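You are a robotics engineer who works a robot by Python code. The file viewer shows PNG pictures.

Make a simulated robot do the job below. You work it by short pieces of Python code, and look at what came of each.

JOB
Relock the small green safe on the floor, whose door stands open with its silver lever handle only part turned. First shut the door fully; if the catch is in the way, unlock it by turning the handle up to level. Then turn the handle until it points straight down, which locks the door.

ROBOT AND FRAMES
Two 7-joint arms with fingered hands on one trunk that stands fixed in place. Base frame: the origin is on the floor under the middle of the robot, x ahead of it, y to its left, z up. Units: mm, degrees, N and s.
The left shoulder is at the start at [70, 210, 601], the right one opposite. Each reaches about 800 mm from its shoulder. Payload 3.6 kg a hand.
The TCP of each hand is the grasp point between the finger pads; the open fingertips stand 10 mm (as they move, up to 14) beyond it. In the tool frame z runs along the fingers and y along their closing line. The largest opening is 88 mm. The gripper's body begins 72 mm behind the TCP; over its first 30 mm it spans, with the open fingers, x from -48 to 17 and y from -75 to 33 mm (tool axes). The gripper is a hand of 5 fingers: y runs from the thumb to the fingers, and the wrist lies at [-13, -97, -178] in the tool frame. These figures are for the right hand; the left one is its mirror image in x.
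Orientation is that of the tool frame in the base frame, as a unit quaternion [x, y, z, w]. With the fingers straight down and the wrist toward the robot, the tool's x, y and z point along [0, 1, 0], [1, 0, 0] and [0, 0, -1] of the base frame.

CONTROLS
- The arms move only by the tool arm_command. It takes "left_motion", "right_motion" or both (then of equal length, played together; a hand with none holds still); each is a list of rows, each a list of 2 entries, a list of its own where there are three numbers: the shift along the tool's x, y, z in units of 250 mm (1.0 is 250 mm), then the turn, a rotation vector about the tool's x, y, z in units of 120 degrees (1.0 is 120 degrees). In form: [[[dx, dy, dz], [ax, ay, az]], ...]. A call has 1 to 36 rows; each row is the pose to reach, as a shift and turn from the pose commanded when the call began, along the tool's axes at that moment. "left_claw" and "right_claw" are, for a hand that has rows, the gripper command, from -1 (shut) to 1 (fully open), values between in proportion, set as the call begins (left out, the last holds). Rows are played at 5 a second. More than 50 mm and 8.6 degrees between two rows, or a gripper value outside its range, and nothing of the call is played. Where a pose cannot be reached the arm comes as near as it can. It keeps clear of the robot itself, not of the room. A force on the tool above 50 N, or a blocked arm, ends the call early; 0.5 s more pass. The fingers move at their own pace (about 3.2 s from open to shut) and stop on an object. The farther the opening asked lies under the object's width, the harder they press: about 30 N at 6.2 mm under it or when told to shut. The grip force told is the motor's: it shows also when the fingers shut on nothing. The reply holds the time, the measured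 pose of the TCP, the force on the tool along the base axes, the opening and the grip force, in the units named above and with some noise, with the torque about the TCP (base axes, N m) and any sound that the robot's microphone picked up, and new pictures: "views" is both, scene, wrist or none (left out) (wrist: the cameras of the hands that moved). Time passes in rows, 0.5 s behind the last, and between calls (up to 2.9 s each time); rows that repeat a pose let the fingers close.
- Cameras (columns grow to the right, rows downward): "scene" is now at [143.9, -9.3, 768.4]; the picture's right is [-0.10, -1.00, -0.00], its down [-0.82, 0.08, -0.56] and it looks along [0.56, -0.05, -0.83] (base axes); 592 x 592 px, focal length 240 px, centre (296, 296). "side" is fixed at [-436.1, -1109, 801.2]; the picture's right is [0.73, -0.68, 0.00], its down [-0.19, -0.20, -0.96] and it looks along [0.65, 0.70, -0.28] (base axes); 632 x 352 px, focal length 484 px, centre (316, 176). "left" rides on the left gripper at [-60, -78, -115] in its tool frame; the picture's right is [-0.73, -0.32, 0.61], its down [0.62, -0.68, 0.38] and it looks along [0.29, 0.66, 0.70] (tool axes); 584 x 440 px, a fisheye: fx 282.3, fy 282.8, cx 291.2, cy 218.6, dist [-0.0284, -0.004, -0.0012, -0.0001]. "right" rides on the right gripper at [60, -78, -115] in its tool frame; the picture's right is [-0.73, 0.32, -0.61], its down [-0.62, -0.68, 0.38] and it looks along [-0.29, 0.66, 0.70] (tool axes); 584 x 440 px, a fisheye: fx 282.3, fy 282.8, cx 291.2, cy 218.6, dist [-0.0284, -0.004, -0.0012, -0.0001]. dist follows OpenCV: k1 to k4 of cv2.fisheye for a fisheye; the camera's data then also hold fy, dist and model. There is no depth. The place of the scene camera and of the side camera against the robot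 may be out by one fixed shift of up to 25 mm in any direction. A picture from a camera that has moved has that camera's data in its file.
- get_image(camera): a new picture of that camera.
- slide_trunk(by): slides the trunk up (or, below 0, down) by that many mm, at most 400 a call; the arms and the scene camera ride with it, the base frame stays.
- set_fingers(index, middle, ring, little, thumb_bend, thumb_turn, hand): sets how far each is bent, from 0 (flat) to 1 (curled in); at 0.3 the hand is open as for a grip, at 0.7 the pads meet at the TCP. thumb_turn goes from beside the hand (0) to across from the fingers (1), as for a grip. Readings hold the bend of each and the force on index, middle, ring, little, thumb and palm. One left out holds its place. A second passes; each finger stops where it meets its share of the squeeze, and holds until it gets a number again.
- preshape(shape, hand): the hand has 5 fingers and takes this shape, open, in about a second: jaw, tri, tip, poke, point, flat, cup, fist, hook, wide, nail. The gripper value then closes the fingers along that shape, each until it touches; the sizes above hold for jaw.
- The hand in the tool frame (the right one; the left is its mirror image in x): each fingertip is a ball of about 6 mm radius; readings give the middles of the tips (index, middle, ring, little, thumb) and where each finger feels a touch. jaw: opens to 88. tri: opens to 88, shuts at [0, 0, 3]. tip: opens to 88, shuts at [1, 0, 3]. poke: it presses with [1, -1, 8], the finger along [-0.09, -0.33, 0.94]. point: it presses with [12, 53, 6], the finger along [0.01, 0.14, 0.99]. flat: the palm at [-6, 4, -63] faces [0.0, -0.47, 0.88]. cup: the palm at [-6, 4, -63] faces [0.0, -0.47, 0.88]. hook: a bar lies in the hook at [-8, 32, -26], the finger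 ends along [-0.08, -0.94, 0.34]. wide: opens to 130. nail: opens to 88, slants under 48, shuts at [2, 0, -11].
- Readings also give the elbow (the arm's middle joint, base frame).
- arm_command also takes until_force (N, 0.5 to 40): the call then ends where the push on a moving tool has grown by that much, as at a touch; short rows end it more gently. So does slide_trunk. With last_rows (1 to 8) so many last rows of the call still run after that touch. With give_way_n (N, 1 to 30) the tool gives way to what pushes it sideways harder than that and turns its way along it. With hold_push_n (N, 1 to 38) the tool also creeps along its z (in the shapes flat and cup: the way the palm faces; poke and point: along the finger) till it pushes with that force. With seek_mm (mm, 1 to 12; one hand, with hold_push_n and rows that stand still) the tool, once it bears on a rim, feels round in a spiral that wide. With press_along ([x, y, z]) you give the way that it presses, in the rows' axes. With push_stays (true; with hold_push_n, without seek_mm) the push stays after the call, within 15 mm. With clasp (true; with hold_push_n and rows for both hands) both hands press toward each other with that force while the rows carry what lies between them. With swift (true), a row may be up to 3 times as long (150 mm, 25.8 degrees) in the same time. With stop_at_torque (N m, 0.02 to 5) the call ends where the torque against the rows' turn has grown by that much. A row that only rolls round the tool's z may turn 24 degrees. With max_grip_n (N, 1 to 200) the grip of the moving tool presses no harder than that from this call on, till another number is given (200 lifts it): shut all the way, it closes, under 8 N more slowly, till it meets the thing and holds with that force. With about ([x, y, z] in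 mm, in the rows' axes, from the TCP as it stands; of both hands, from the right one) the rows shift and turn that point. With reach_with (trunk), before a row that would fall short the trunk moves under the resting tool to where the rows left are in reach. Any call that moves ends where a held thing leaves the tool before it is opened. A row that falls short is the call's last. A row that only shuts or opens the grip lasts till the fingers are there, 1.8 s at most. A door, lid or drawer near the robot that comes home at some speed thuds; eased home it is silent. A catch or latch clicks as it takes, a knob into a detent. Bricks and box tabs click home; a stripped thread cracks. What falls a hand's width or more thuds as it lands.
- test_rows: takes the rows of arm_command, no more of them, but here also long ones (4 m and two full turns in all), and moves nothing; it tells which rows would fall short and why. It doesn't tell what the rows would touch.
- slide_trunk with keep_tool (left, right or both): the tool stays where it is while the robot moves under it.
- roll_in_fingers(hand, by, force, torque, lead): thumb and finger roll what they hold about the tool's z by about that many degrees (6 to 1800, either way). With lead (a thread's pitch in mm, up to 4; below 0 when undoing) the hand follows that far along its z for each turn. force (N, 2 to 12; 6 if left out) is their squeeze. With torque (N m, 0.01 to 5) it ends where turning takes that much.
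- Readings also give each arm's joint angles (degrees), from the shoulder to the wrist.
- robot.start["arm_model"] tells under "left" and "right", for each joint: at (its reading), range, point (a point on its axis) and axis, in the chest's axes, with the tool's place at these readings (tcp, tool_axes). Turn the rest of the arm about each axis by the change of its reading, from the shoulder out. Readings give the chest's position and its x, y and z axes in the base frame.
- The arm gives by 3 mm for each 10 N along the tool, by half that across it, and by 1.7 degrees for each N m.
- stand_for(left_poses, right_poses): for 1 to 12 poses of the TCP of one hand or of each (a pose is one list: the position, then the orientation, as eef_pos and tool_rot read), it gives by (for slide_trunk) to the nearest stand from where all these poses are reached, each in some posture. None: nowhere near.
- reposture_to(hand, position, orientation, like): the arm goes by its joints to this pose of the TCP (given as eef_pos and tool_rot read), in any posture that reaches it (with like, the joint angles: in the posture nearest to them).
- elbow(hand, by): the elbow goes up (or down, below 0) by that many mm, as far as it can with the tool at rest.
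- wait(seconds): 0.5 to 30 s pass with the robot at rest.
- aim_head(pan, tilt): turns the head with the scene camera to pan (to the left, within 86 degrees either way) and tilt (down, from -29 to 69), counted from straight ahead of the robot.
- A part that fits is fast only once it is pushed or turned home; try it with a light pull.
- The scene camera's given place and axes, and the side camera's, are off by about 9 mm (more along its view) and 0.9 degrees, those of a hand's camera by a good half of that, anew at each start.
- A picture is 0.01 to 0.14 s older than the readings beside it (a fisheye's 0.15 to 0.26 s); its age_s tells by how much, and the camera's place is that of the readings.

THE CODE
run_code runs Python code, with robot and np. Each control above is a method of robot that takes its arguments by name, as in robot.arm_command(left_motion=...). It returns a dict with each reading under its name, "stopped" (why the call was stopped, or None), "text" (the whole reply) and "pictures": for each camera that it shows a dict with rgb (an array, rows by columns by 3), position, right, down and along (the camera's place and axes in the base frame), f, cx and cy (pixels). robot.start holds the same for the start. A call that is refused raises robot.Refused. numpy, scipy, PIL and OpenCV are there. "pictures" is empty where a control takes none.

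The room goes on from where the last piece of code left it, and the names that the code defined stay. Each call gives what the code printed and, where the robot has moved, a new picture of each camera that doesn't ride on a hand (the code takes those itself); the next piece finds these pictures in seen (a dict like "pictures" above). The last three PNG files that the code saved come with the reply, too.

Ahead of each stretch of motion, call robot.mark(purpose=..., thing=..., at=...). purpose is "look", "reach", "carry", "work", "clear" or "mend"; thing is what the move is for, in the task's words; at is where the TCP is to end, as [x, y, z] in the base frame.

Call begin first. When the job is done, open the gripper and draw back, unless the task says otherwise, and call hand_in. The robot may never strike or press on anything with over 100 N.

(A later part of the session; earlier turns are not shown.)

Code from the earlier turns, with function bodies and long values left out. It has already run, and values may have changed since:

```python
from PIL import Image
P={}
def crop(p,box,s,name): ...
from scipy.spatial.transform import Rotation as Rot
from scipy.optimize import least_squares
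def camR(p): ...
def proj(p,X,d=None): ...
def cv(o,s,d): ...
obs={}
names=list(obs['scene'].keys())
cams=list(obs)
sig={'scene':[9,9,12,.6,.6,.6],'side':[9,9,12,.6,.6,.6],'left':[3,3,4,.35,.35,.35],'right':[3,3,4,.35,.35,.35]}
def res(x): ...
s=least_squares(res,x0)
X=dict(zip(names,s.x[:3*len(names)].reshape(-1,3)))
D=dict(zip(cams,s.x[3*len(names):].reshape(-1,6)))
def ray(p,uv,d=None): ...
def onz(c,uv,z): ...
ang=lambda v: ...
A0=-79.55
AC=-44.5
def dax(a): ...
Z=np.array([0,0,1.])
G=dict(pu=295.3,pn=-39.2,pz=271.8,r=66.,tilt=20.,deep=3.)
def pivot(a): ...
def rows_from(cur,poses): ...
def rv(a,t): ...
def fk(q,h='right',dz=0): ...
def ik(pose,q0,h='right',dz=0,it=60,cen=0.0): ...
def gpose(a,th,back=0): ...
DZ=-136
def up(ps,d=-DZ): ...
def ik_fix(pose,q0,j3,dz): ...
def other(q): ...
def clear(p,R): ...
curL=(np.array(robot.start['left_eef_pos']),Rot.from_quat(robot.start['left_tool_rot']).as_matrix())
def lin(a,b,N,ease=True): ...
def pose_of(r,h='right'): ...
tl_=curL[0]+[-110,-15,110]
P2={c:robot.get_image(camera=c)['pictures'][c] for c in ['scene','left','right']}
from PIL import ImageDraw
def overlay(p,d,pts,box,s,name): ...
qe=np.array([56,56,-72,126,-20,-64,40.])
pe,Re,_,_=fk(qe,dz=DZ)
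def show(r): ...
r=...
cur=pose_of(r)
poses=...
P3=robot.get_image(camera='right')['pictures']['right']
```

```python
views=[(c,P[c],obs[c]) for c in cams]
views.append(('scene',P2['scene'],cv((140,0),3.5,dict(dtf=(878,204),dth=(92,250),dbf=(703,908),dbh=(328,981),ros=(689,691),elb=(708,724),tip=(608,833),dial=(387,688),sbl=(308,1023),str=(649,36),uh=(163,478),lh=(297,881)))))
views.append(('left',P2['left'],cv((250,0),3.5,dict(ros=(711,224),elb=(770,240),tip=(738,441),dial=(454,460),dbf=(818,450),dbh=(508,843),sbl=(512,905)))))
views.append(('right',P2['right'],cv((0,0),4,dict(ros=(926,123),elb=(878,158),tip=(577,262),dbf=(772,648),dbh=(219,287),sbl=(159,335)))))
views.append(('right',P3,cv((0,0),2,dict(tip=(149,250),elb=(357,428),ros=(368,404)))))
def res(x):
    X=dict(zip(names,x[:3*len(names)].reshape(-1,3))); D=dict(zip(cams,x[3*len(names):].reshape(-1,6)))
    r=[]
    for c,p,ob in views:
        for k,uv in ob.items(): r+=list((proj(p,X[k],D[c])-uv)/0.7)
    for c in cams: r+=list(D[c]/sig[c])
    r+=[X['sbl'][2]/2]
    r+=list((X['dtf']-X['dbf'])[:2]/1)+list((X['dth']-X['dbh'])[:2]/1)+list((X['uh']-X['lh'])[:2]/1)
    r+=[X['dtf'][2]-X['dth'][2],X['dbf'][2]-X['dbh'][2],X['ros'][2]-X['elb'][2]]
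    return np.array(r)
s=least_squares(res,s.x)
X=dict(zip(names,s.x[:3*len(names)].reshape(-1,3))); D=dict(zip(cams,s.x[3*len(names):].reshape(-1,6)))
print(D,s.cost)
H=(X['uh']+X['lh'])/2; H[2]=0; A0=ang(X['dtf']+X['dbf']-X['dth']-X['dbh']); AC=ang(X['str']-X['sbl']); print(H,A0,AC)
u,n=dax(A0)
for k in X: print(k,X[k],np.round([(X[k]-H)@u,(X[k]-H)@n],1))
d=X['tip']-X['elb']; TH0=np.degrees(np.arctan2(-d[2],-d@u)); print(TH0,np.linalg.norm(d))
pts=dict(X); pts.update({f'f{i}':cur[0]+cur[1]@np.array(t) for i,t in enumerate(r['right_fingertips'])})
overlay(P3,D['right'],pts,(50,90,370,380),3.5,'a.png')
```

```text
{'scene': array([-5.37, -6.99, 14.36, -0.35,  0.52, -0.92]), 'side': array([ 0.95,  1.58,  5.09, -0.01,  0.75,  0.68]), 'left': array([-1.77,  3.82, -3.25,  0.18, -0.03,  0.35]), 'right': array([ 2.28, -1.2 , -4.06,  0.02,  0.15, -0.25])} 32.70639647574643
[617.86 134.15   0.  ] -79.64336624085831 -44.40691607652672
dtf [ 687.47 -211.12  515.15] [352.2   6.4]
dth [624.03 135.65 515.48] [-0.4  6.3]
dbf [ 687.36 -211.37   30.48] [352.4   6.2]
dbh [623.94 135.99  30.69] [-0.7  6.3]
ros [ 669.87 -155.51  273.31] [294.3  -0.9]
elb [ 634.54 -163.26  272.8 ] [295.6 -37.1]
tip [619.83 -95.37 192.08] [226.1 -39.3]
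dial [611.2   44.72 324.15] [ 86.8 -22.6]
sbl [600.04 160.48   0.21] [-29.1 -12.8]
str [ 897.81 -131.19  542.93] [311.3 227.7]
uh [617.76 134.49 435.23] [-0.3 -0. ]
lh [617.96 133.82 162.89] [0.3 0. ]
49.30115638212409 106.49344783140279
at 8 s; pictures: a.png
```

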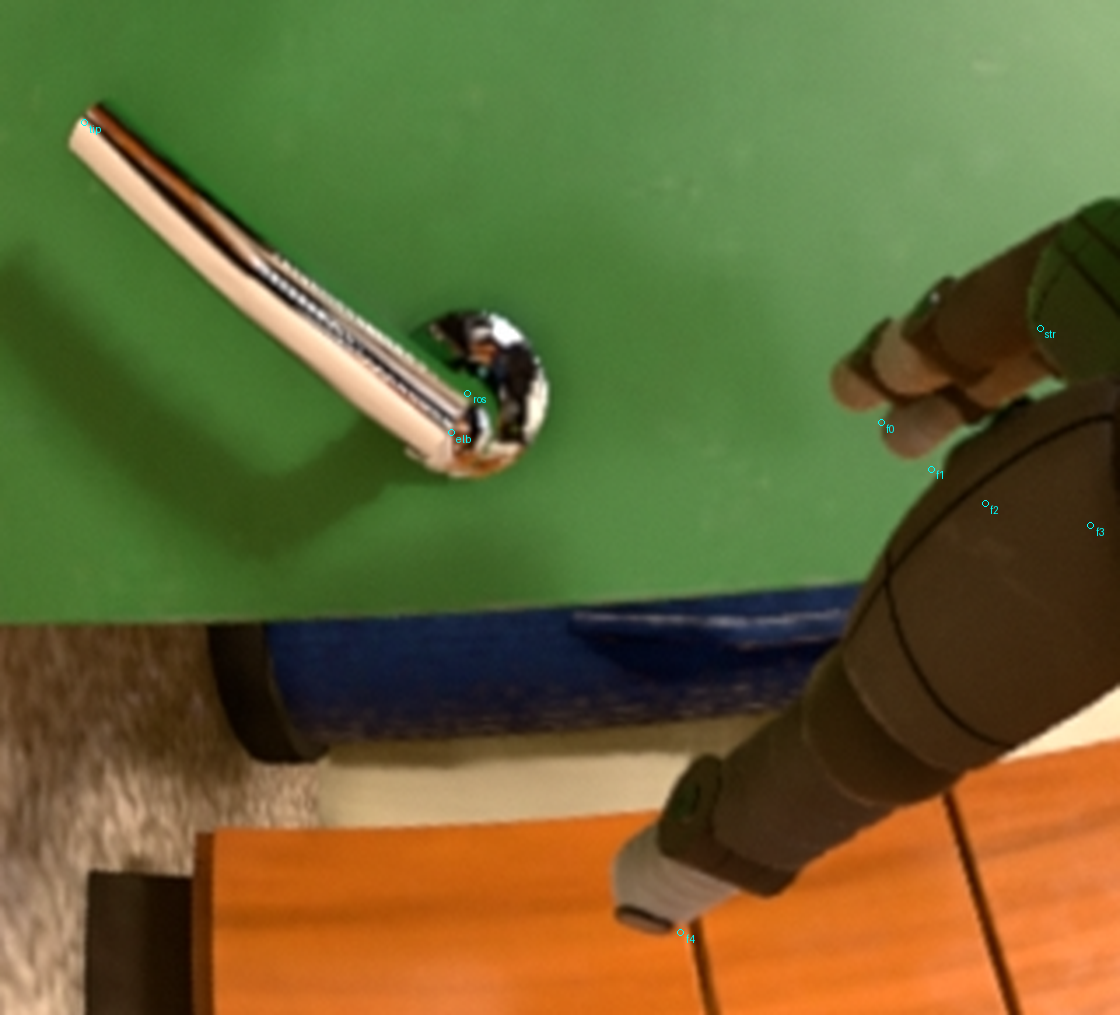

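```python
FR=[cur[0]+cur[1]@np.array(t) for t in r['right_fingertips']]
cl=pose_of(r,'left'); FL=[cl[0]+cl[1]@np.array(t) for t in r['left_fingertips']]
PL=robot.get_image(camera='left')['pictures']['left']
overlay(P3,None,{f'f{i}':f for i,f in enumerate(FR)},(200,140,400,380),4,'a.png')
overlay(PL,None,{f'f{i}':f for i,f in enumerate(FL)},(184,140,384,380),4,'b.png')
pts={f'f{i}':f for i,f in enumerate(FR)}; pts.update(X)
overlay(seen['scene'],D['scene'],pts,(300,150,420,260),8,'c.png')
print([proj(PL,f,D['left']) for f in FR])
```

```text
[array([471.46,  32.99]), array([472.17,  24.19]), array([473.23,  16.23]), array([479.64,   8.9 ]), array([527.48,  55.51])]
at 8 s; pictures: a.png, b.png, c.png
```

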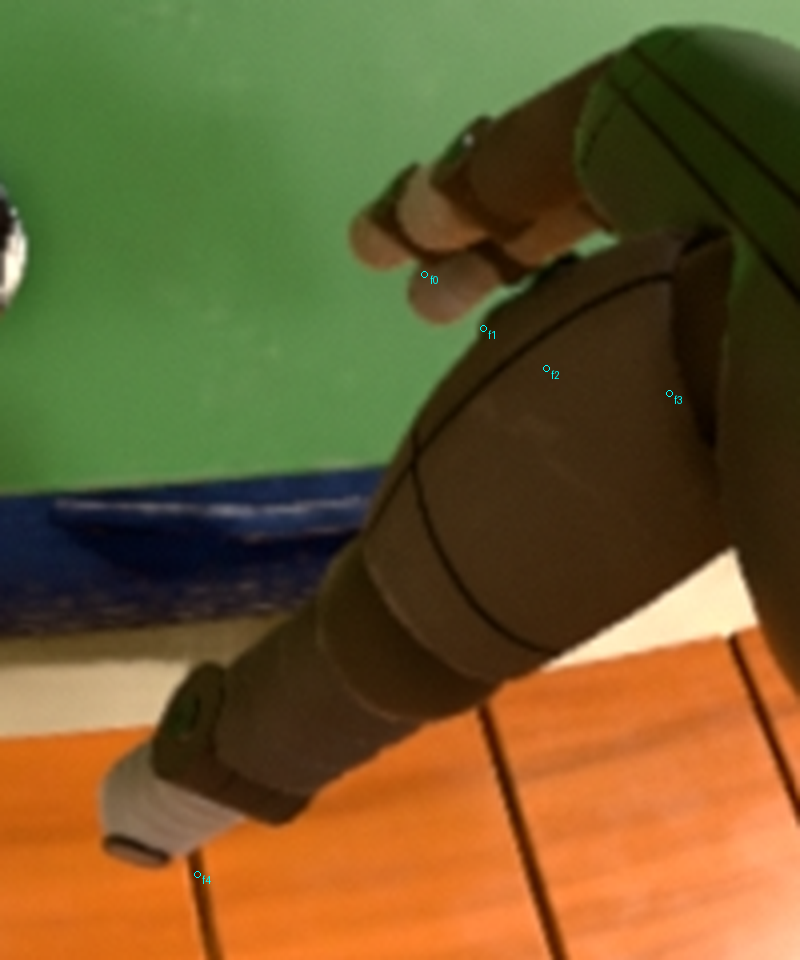

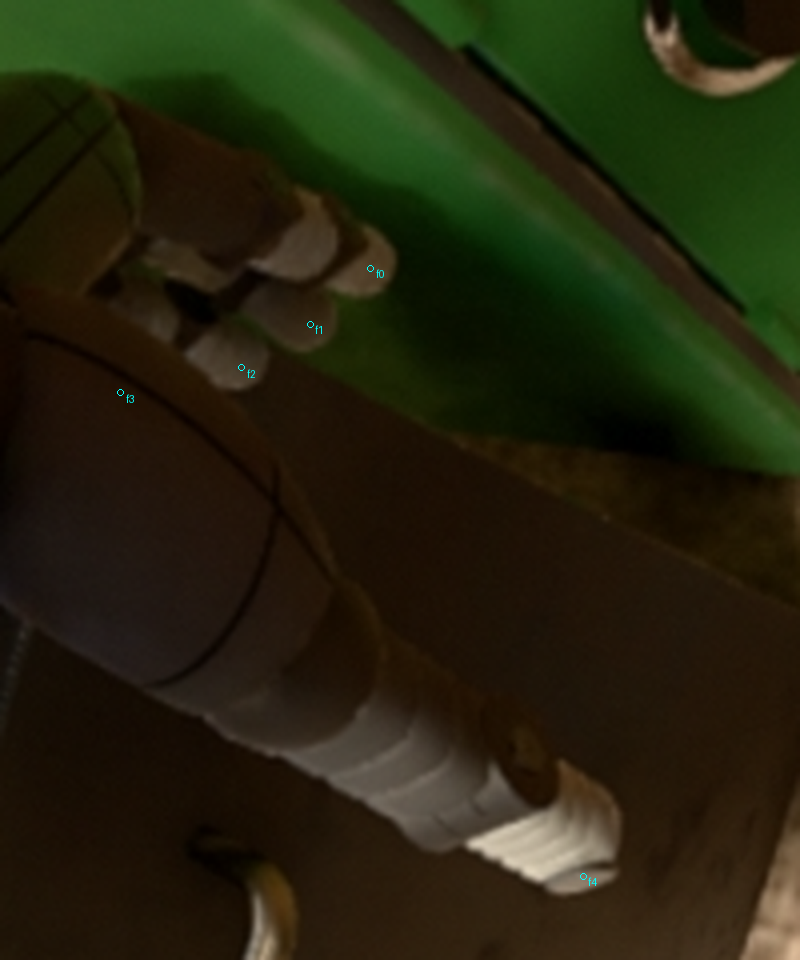

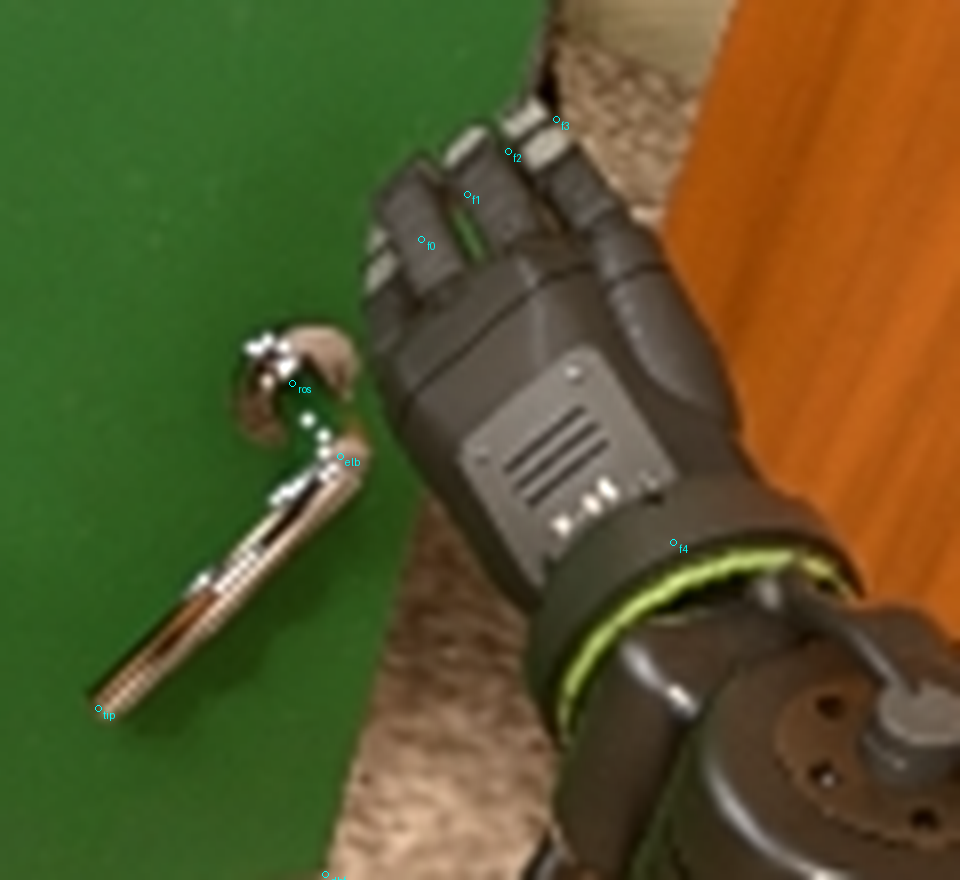

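```python
known=[]
for i,uv,sg in [(0,(384,236),1),(1,(441,291),1),(4,(142,835),2.5)]: known.append(('right',P3,FR[i],np.array(uv)/4+(200,140),sg))
for i,uv,sg in [(0,(363,263),1),(1,(305,318),1),(2,(238,358),1),(4,(582,862),2.5)]: known.append(('left',PL,FL[i],np.array(uv)/4+(184,140),sg))
sig['left']=sig['right']=[4,4,5,.4,.4,.4]
def res2(x):
    D=dict(zip(cams,x[3*len(names):].reshape(-1,6)))
    return np.r_[res(x),np.concatenate([(proj(p,F,D[c])-uv)/sg for c,p,F,uv,sg in known])]
s=least_squares(res2,s.x)
X=dict(zip(names,s.x[:3*len(names)].reshape(-1,3))); D=dict(zip(cams,s.x[3*len(names):].reshape(-1,6)))
print(D,s.cost,s.fun[-14:])
H=(X['uh']+X['lh'])/2; H[2]=0; A0=ang(X['dtf']+X['dbf']-X['dth']-X['dbh']); AC=ang(X['str']-X['sbl']); print(H,A0,AC)
u,n=dax(A0)
for k in X: print(k,X[k],np.round([(X[k]-H)@u,(X[k]-H)@n],1))
d=X['tip']-X['elb']; TH0=np.degrees(np.arctan2(-d[2],-d@u)); print(TH0,np.linalg.norm(d))
pts=dict(X); pts.update({f'f{i}':f for i,f in enumerate(FR)})
overlay(P3,D['right'],pts,(50,90,370,380),3.5,'a.png')
overlay(PL,D['left'],pts,(420,0,560,140),7,'b.png')
```

```text
{'scene': array([-1.77, -4.79, 10.77, -0.3 ,  0.71, -0.71]), 'side': array([ 0.49,  1.81, -0.5 , -0.01,  0.82,  0.67]), 'left': array([ 0.82,  2.21, -6.63,  0.36,  0.22,  0.5 ]), 'right': array([ 5.5 ,  5.43, -7.18, -0.03,  0.26, -0.01])} 47.82915232791371 [ 0.18  1.67  0.28  1.24  1.08 -2.97  0.06  0.31  0.1   0.21  0.42  0.91
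 -1.11 -2.11]
[615.25 128.77   0.  ] -79.88361273797948 -44.74124856979683
dtf [ 683.11 -217.31  517.21] [352.6   6. ]
dth [620.96 130.36 517.37] [-0.6  5.9]
dbf [ 682.93 -217.68   32.7 ] [352.9   5.8]
dbh [620.98 130.18  32.89] [-0.4  5.9]
ros [ 665.76 -161.76  275.4 ] [294.9  -1.3]
elb [ 630.36 -169.46  274.83] [296.2 -37.5]
tip [ 615.99 -101.25  194.17] [226.6 -39.7]
dial [608.22  39.23 325.81] [ 86.9 -22.7]
sbl [597.63 154.72   1.53] [-28.6 -12.8]
str [ 892.94 -137.94  545.4 ] [311.3 226.5]
uh [615.16 129.2  436.95] [-0.4 -0. ]
lh [615.34 128.33 164.56] [0.4 0. ]
49.17991516784452 106.61007902596494
at 8 s; pictures: a.png, b.png
```

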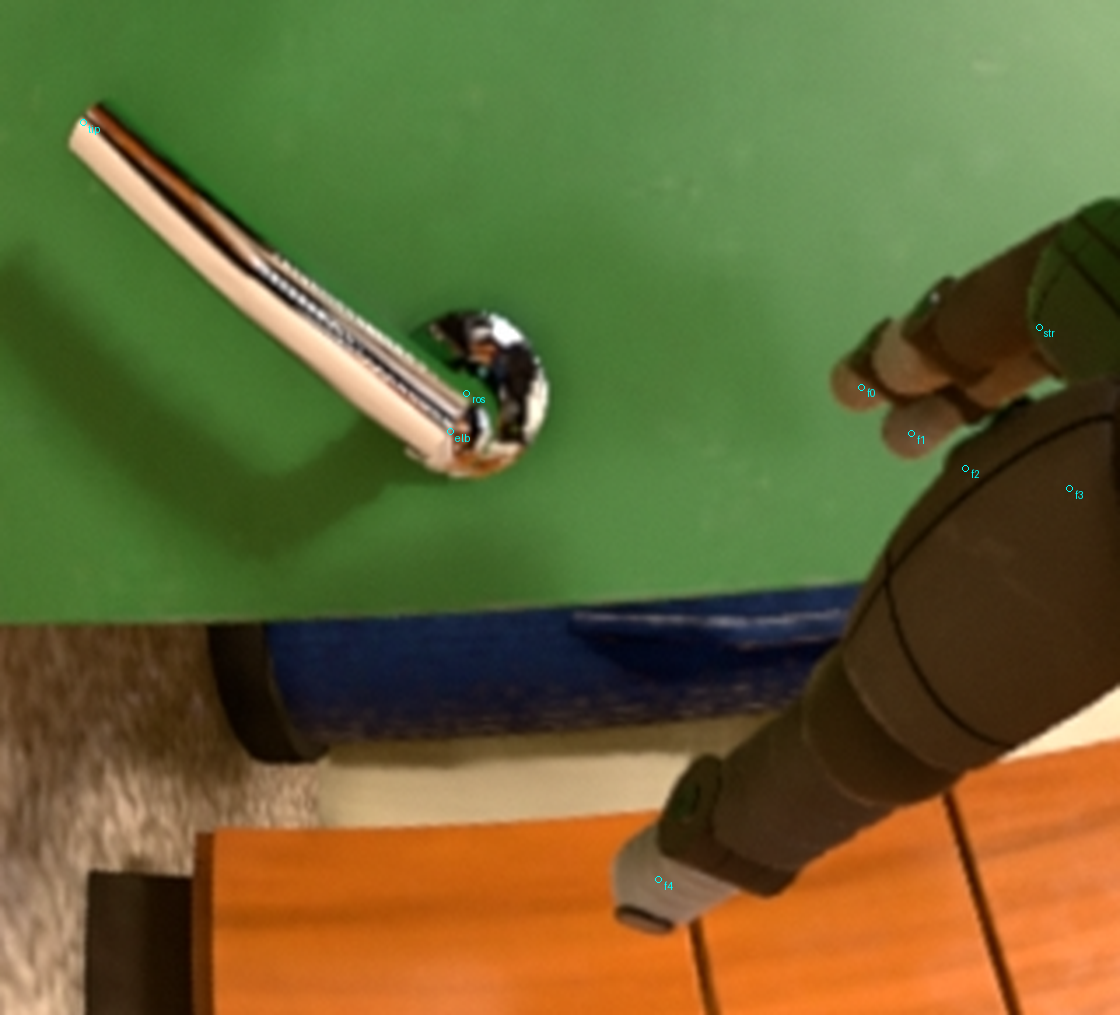

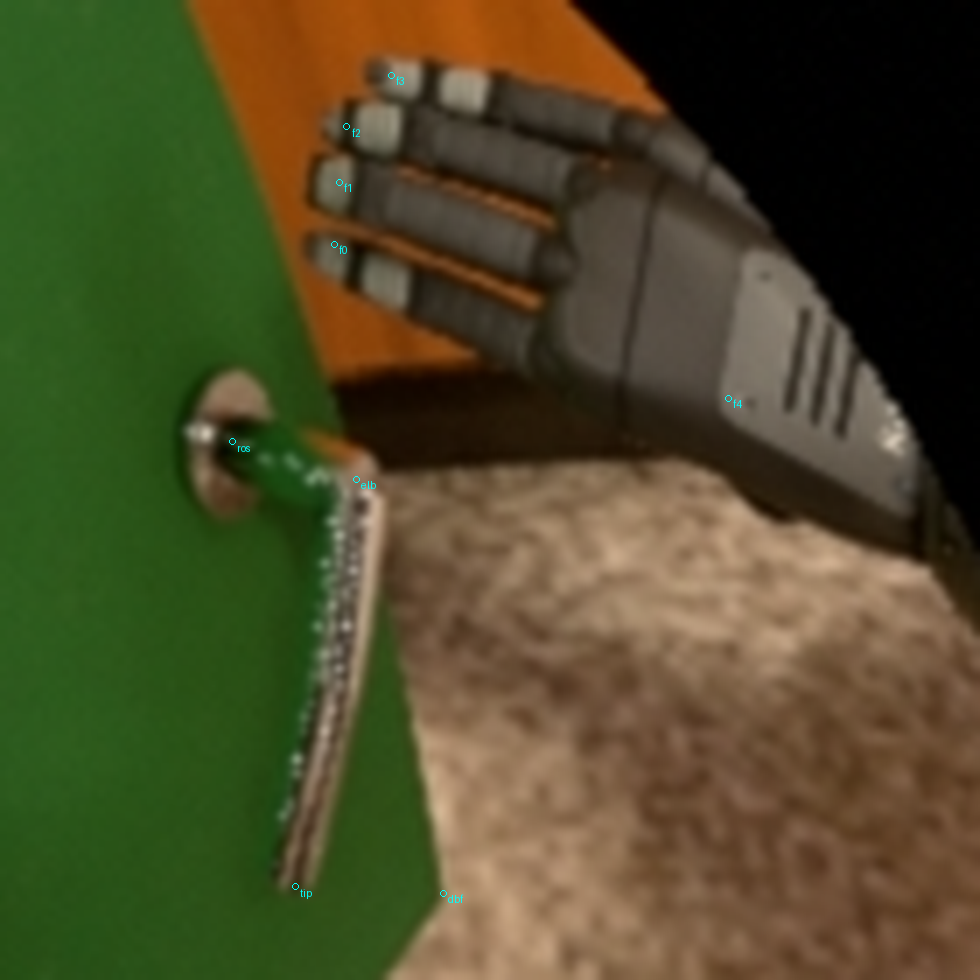

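```python
G.update(pu=295.6,pn=-40.,pz=275.,r=67,deep=3,tilt=54,yaw=6)
path=lin(cur,gpose(A0,TH0,32),9)
lev=np.r_[np.linspace(X['elb'],X['tip'],20),np.linspace(X['elb'],X['ros'],8)]
tips=np.array(r['right_fingertips']); mins=[]
for sc in [1,0.5]:
    mins.append([np.linalg.norm((p+(tips*[1,sc,1])@R.T)[:,None]-lev,axis=2).min() for p,R in path])
print(np.round(mins))
assert np.min(mins)>22
robot.mark(purpose='reach',thing='silver lever handle',at=list(map(float,gpose(A0,TH0)[0])))
r=robot.arm_command(right_motion=rows_from(cur,path),right_claw=-0.05); show(r); cur=pose_of(r); cmd=path[-1]; print(cmd[0])
def look(r,extra={}):
    global PR,PL
    c=pose_of(r); pts={f'f{i}':c[0]+c[1]@np.array(t) for i,t in enumerate(r['right_fingertips'])}; pts.update(extra)
    PR=robot.get_image(camera='right')['pictures']['right']; PL=robot.get_image(camera='left')['pictures']['left']
    overlay(PR,D['right'],pts,(120,100,440,380),3.5,'a.png')
    cu=proj(PL,c[0],D['left']).astype(int); overlay(PL,D['left'],pts,(cu[0]-90,cu[1]-90,cu[0]+90,cu[1]+90),5,'b.png')
look(r,{k:X[k] for k in['ros','elb','tip']})
```

```text
[[76. 68. 60. 56. 54. 54. 54. 55. 56.]
 [69. 60. 50. 44. 40. 38. 37. 36. 36.]]
t 10.4 stopped None
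  right_eef_pos [599.0, -112.9, 242.8]
  right_tool_rot [0.46, 0.77, -0.012, 0.443]
  right_wrist_force [-0.1, -0.6, 0.0]
  right_torque [0.03, 0.03, -0.02]
  right_finger_gap 41.7
  right_finger_force 0.1
  right_shape jaw
  right_bend [0.51, 0.51, 0.51, 0.51, 0.5, 1.0]
  right_finger forces [0.1, 0.0, 0.0, 0.0, 0.0, 0.0]
  right_fingertips [[5.2, 25.5, 3.4], [-9.3, 27.2, 2.9], [-22.9, 28.5, 0.4], [-36.5, 29.1, -10.3], [-0.3, -27.3, 2.3]]
  right_joint angles [58.8, 36.8, -79.6, 111.2, -10.9, -72.3, 39.1]
  right_elbow [298.3, -370.7, 332.6]
  right joints allow a turn about the tool's z of [50.0, -170.0]
  trunk travel left (down, up) [0.0, 940.0]
  chest position [1.6, -0.4, 465.2]
[ 600.66 -113.69  241.84]
at 10 s; pictures: scene, side, a.png, b.png
```

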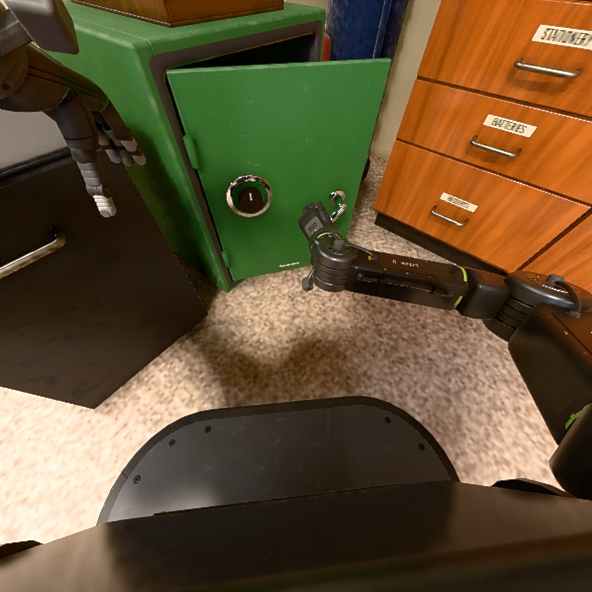

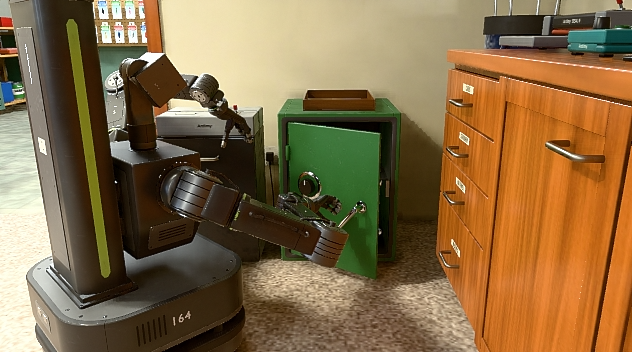

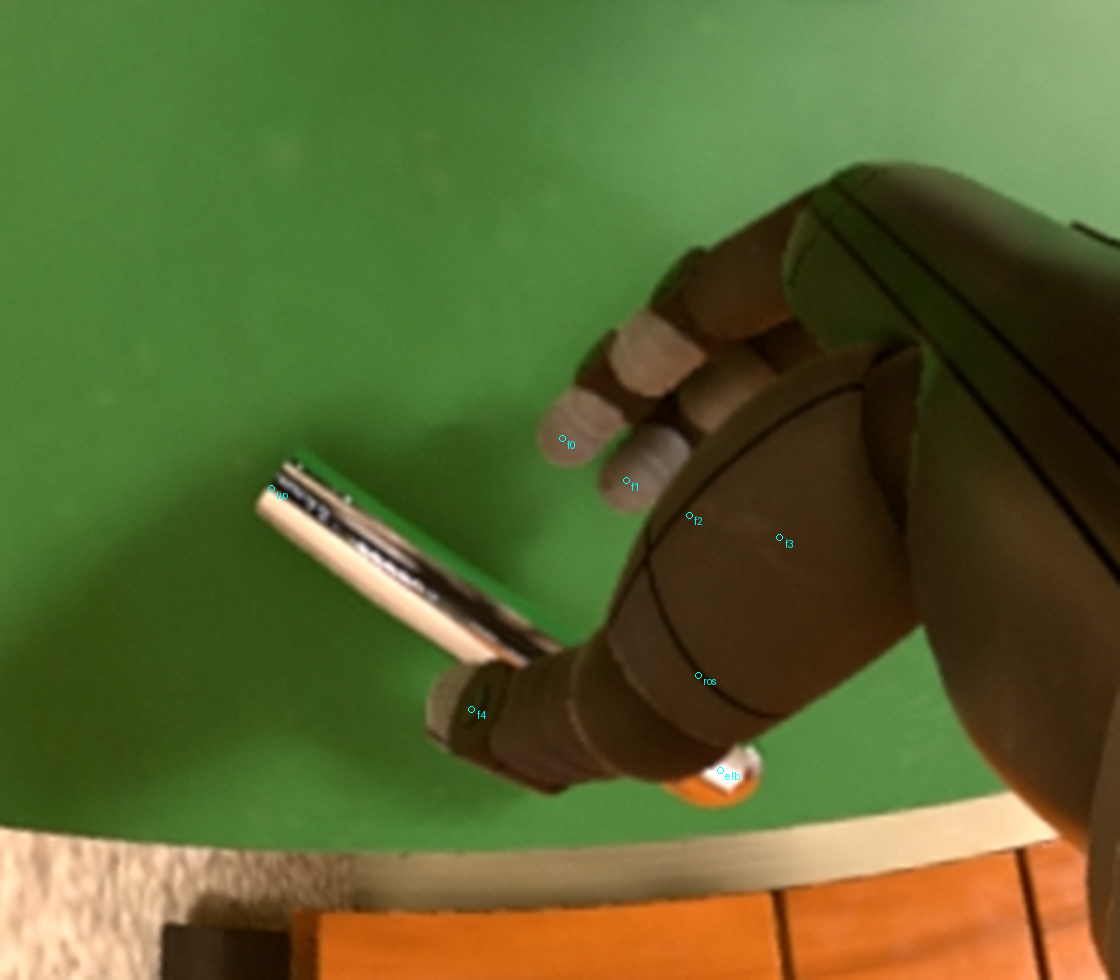

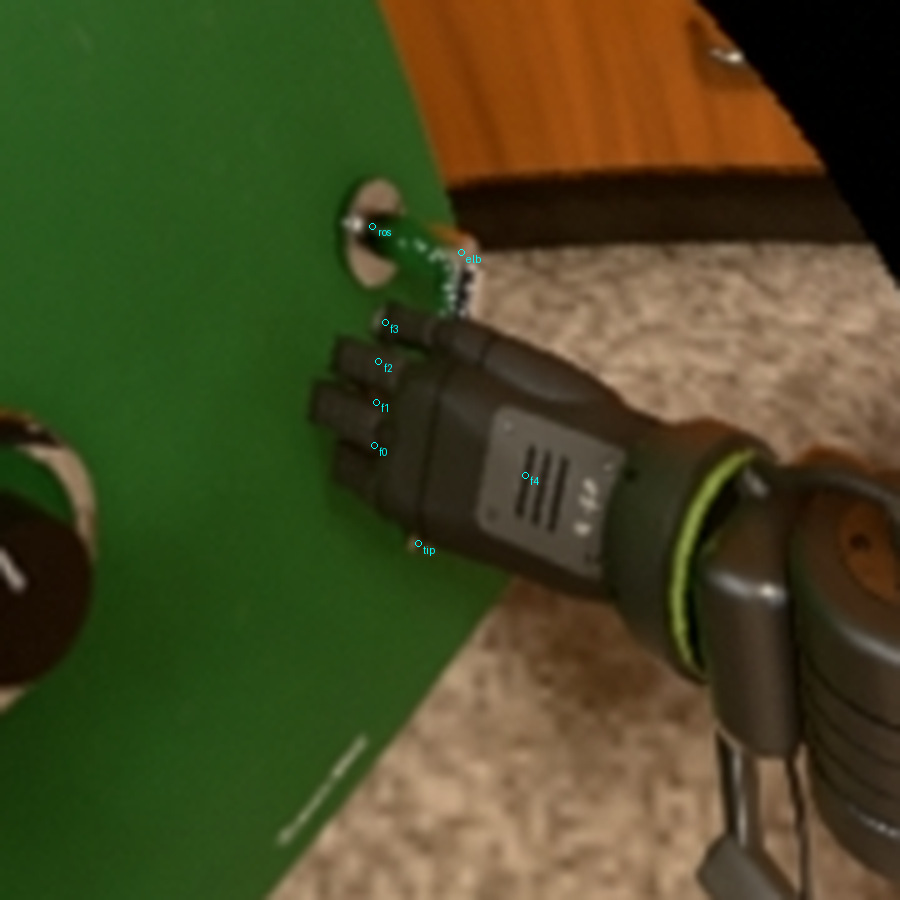

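```python
G.update(pn=-39.5)
cmd=((cmd[0]+cur[0])/2,cmd[1])
path=lin(cmd,gpose(A0,TH0),5)
r=robot.arm_command(right_motion=rows_from(cmd,path),right_claw=-0.27,until_force=8); show(r); print(path[-1][0])
if not r['stopped'] and max(r['right_finger forces'])<1.5:
    cmd=path[-1]
    r=robot.arm_command(right_motion=[[[0,0,0],[0,0,0]]],right_claw=-1); show(r)
look(r,{k:X[k] for k in['ros','elb','tip']})
```

```text
t 12.2 stopped None
  right_eef_pos [621.4, -126.6, 223.7]
  right_tool_rot [0.46, 0.77, -0.012, 0.443]
  right_wrist_force [1.0, -0.6, -0.2]
  right_torque [0.0, 0.01, 0.03]
  right_finger_gap 30.4
  right_finger_force 0.0
  right_shape jaw
  right_bend [0.55, 0.55, 0.55, 0.55, 0.57, 1.0]
  right_finger forces [0.0, 0.1, 0.0, 0.1, 0.1, 0.0]
  right_fingertips [[5.1, 22.2, 3.3], [-9.6, 22.1, 4.2], [-22.7, 21.8, -0.8], [-36.4, 23.9, -10.0], [0.1, -22.3, 2.7]]
  right_joint angles [57.7, 37.1, -79.4, 105.4, -12.4, -66.1, 40.7]
  right_elbow [292.0, -371.3, 328.8]
  right joints allow a turn about the tool's z of [50.0, -170.0]
  trunk travel left (down, up) [0.0, 940.0]
  chest position [1.7, -0.4, 465.2]
[ 622.61 -127.35  222.48]
t 14.0 stopped None
  right_eef_pos [621.7, -128.4, 224.3]
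  right_tool_rot [0.458, 0.77, -0.013, 0.445]
  right_wrist_force [0.6, -0.2, 2.4]
  right_mean force [0.44, 0.46, 0.89]
  right_torque [-0.21, 0.01, 0.04]
  right_finger_gap 7.3
  right_finger_force 29.3
  right_shape jaw
  right_bend [0.65, 0.66, 0.66, 0.68, 0.66, 1.0]
  right_finger forces [16.6, 6.5, 3.8, 6.1, 29.2, 0.0]
  right_fingertips [[9.7, 10.7, 3.5], [-9.1, 10.8, 2.5], [-24.7, 11.8, 0.4], [-34.8, 10.2, -10.4], [1.8, -10.7, 2.2]]
  right_touch [[10.2, 8.0, 1.5], [-8.7, 6.3, 0.9], [-22.4, 5.9, -0.8], [-34.9, 8.2, -8.7], [2.8, -7.9, 0.9]]
  right_joint angles [57.9, 37.2, -79.5, 105.3, -12.2, -66.0, 40.2]
  right_elbow [294.3, -372.0, 333.5]
  right joints allow a turn about the tool's z of [50.0, -170.0]
  trunk travel left (down, up) [0.0, 940.0]
  chest position [1.5, -0.4, 465.3]
at 14 s; pictures: scene, side, a.png, b.png
```

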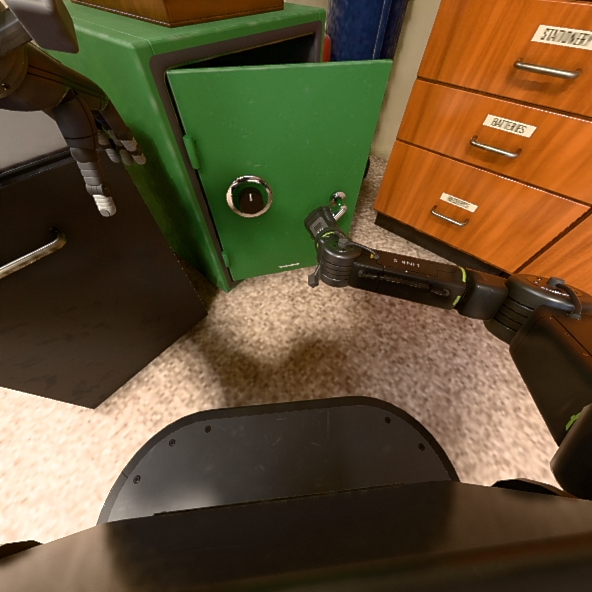

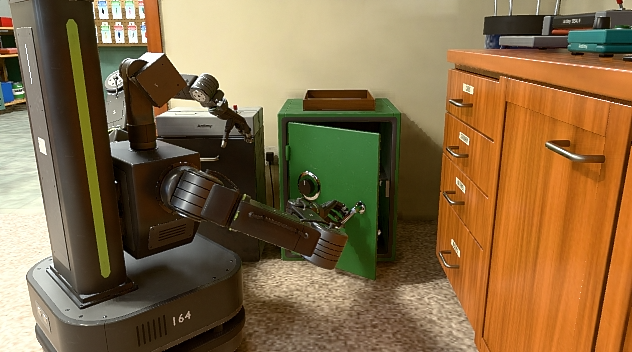

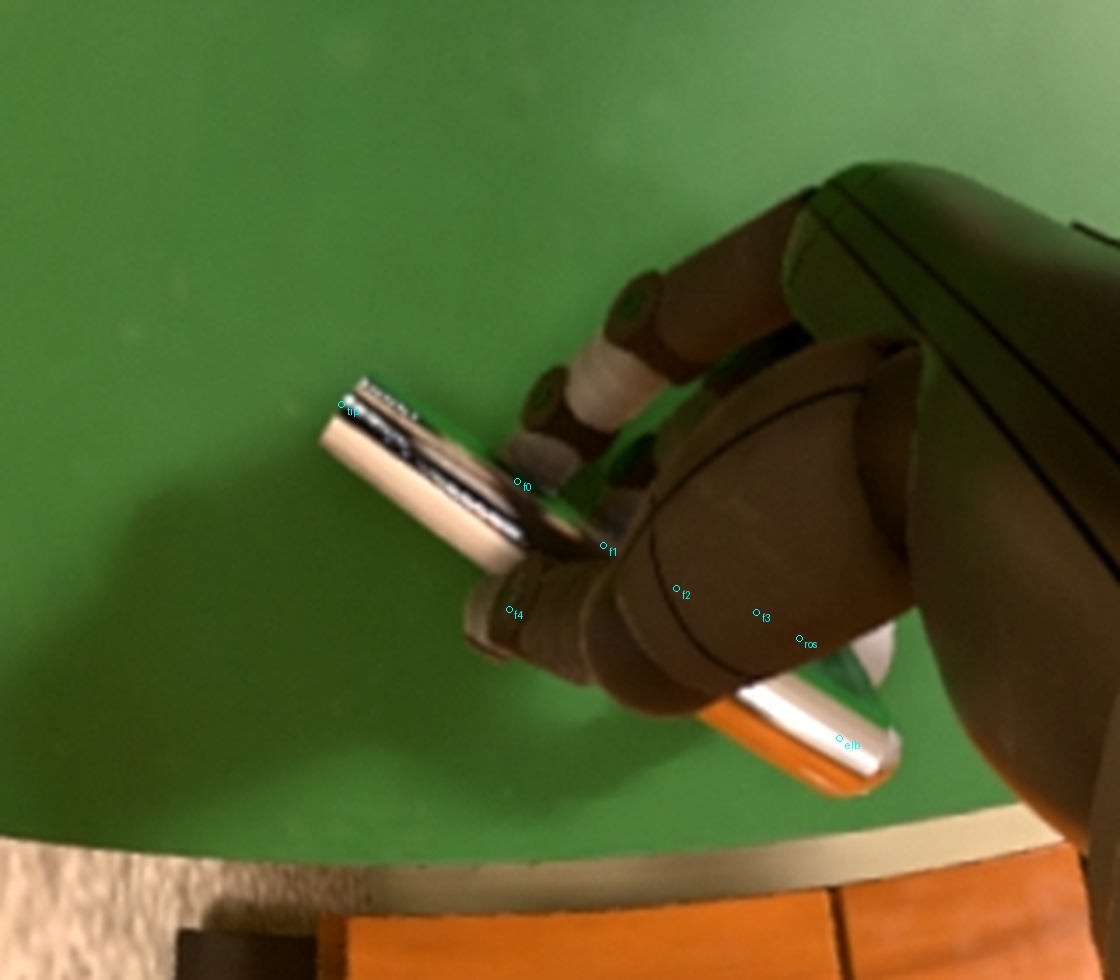

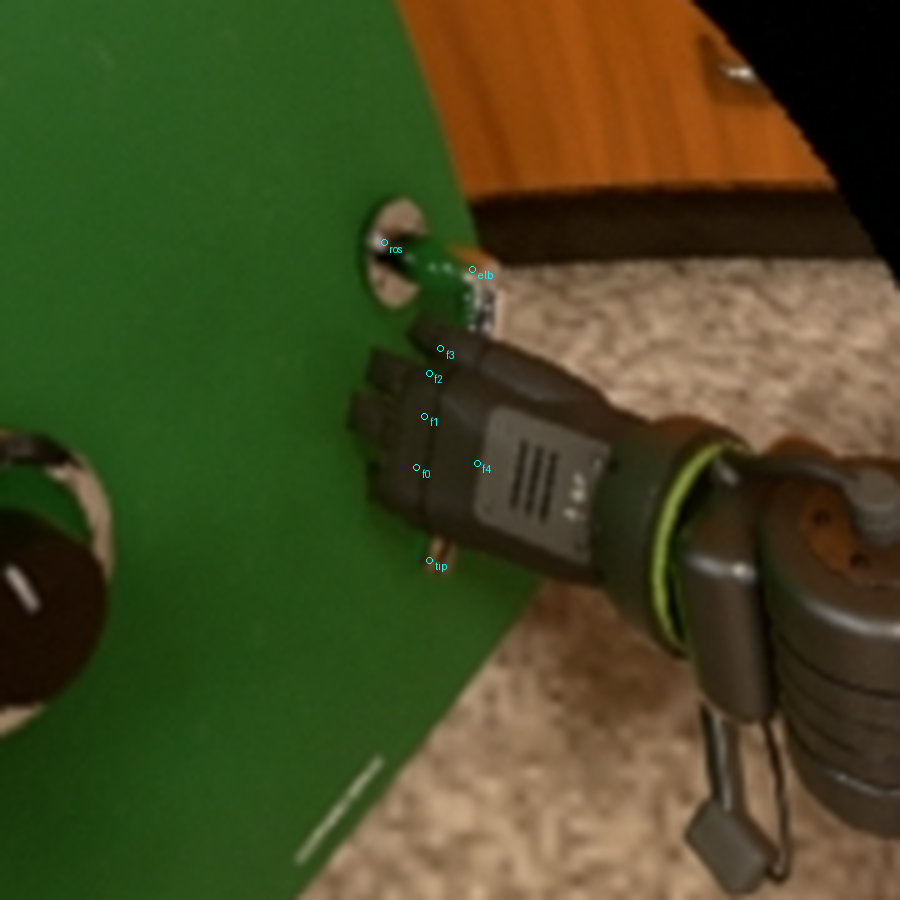

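```python
def about(pose,pt,ax,deg):
    Q=rv(ax,np.radians(deg)); return pt+Q@(pose[0]-pt),Q@pose[1]
def eased(N): 
    s=np.arange(1,N+1)/N; return 0.5*s+0.5*(3*s*s-2*s**3)
A1=A0-0.5
u,n=dax(A1)
cur=pose_of(r); cmd=((cmd[0]+cur[0])/2,cmd[1])
path=[about(cmd,pivot(A1),n,49.2*s_) for s_ in eased(10)]
print(path[-1][0],gpose(A1,0)[0])
rows=rows_from(cmd,path); t=robot.test_rows(right_motion=rows)['text']; print(t[:100])
assert t.startswith('every')
robot.mark(purpose='work',thing='silver lever handle',at=list(map(float,path[-1][0])))
r=robot.arm_command(right_motion=rows,until_force=22); show(r)
def model(a,th):
    u,n=dax(a); l=-u*np.cos(np.radians(th))-Z*np.sin(np.radians(th)); pv=pivot(a)
    return dict(ros=pv+n*38.2,elb=pv+n*2,tip=pv+l*106.6,dtf=H+u*352.7+n*5.9+Z*517.3,dbf=H+u*352.7+n*5.9+Z*32.8,dial=H+u*86.9-n*22.7+Z*325.8)
look(r,model(A1,0))
PS=robot.get_image(camera='side')['pictures']['side']; overlay(PS,D['side'],model(A1,0),(300,120,420,290),6,'c.png')
```

```text
[ 618.02 -103.51  272.63] [ 616.17 -102.62  272.59]
every row is in reach
right fingertips at the last pose, as now bent (base frame): [[626.0, -91.0, 2
t 16.3 stopped stopped in row 6 (right hand): the held thing left the tool; the commanded pose is now the measured one
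  right_eef_pos [618.9, -107.8, 250.8]
  right_tool_rot [0.554, 0.767, 0.167, 0.277]
  right_wrist_force [0.7, 0.1, 0.3]
  right_torque [0.03, -0.04, 0.0]
  right_finger_gap 0.0
  right_finger_force 3.0
  right_shape jaw
  right_bend [0.72, 0.69, 0.71, 0.71, 0.7, 1.0]
  right_finger forces [0.1, 0.0, 0.0, 0.0, 0.0, 0.1]
  right_fingertips [[5.3, 1.5, 2.0], [-10.0, 5.4, 3.5], [-22.9, 2.6, 0.8], [-35.2, 3.7, -10.1], [-2.8, 1.0, 0.7]]
  right_joint angles [54.5, 40.4, -68.6, 109.1, -1.5, -57.0, 56.8]
  right_elbow [281.2, -387.7, 326.5]
  right joints allow a turn about the tool's z of [40.0, -60.0]
  trunk travel left (down, up) [1.0, 941.0]
  chest position [1.4, 0.1, 462.1]
  stopped in row 6 (right hand) the held thing left the tool; the commanded pose is now the measured one
at 16 s; pictures: scene, side, a.png, b.png, c.png
```

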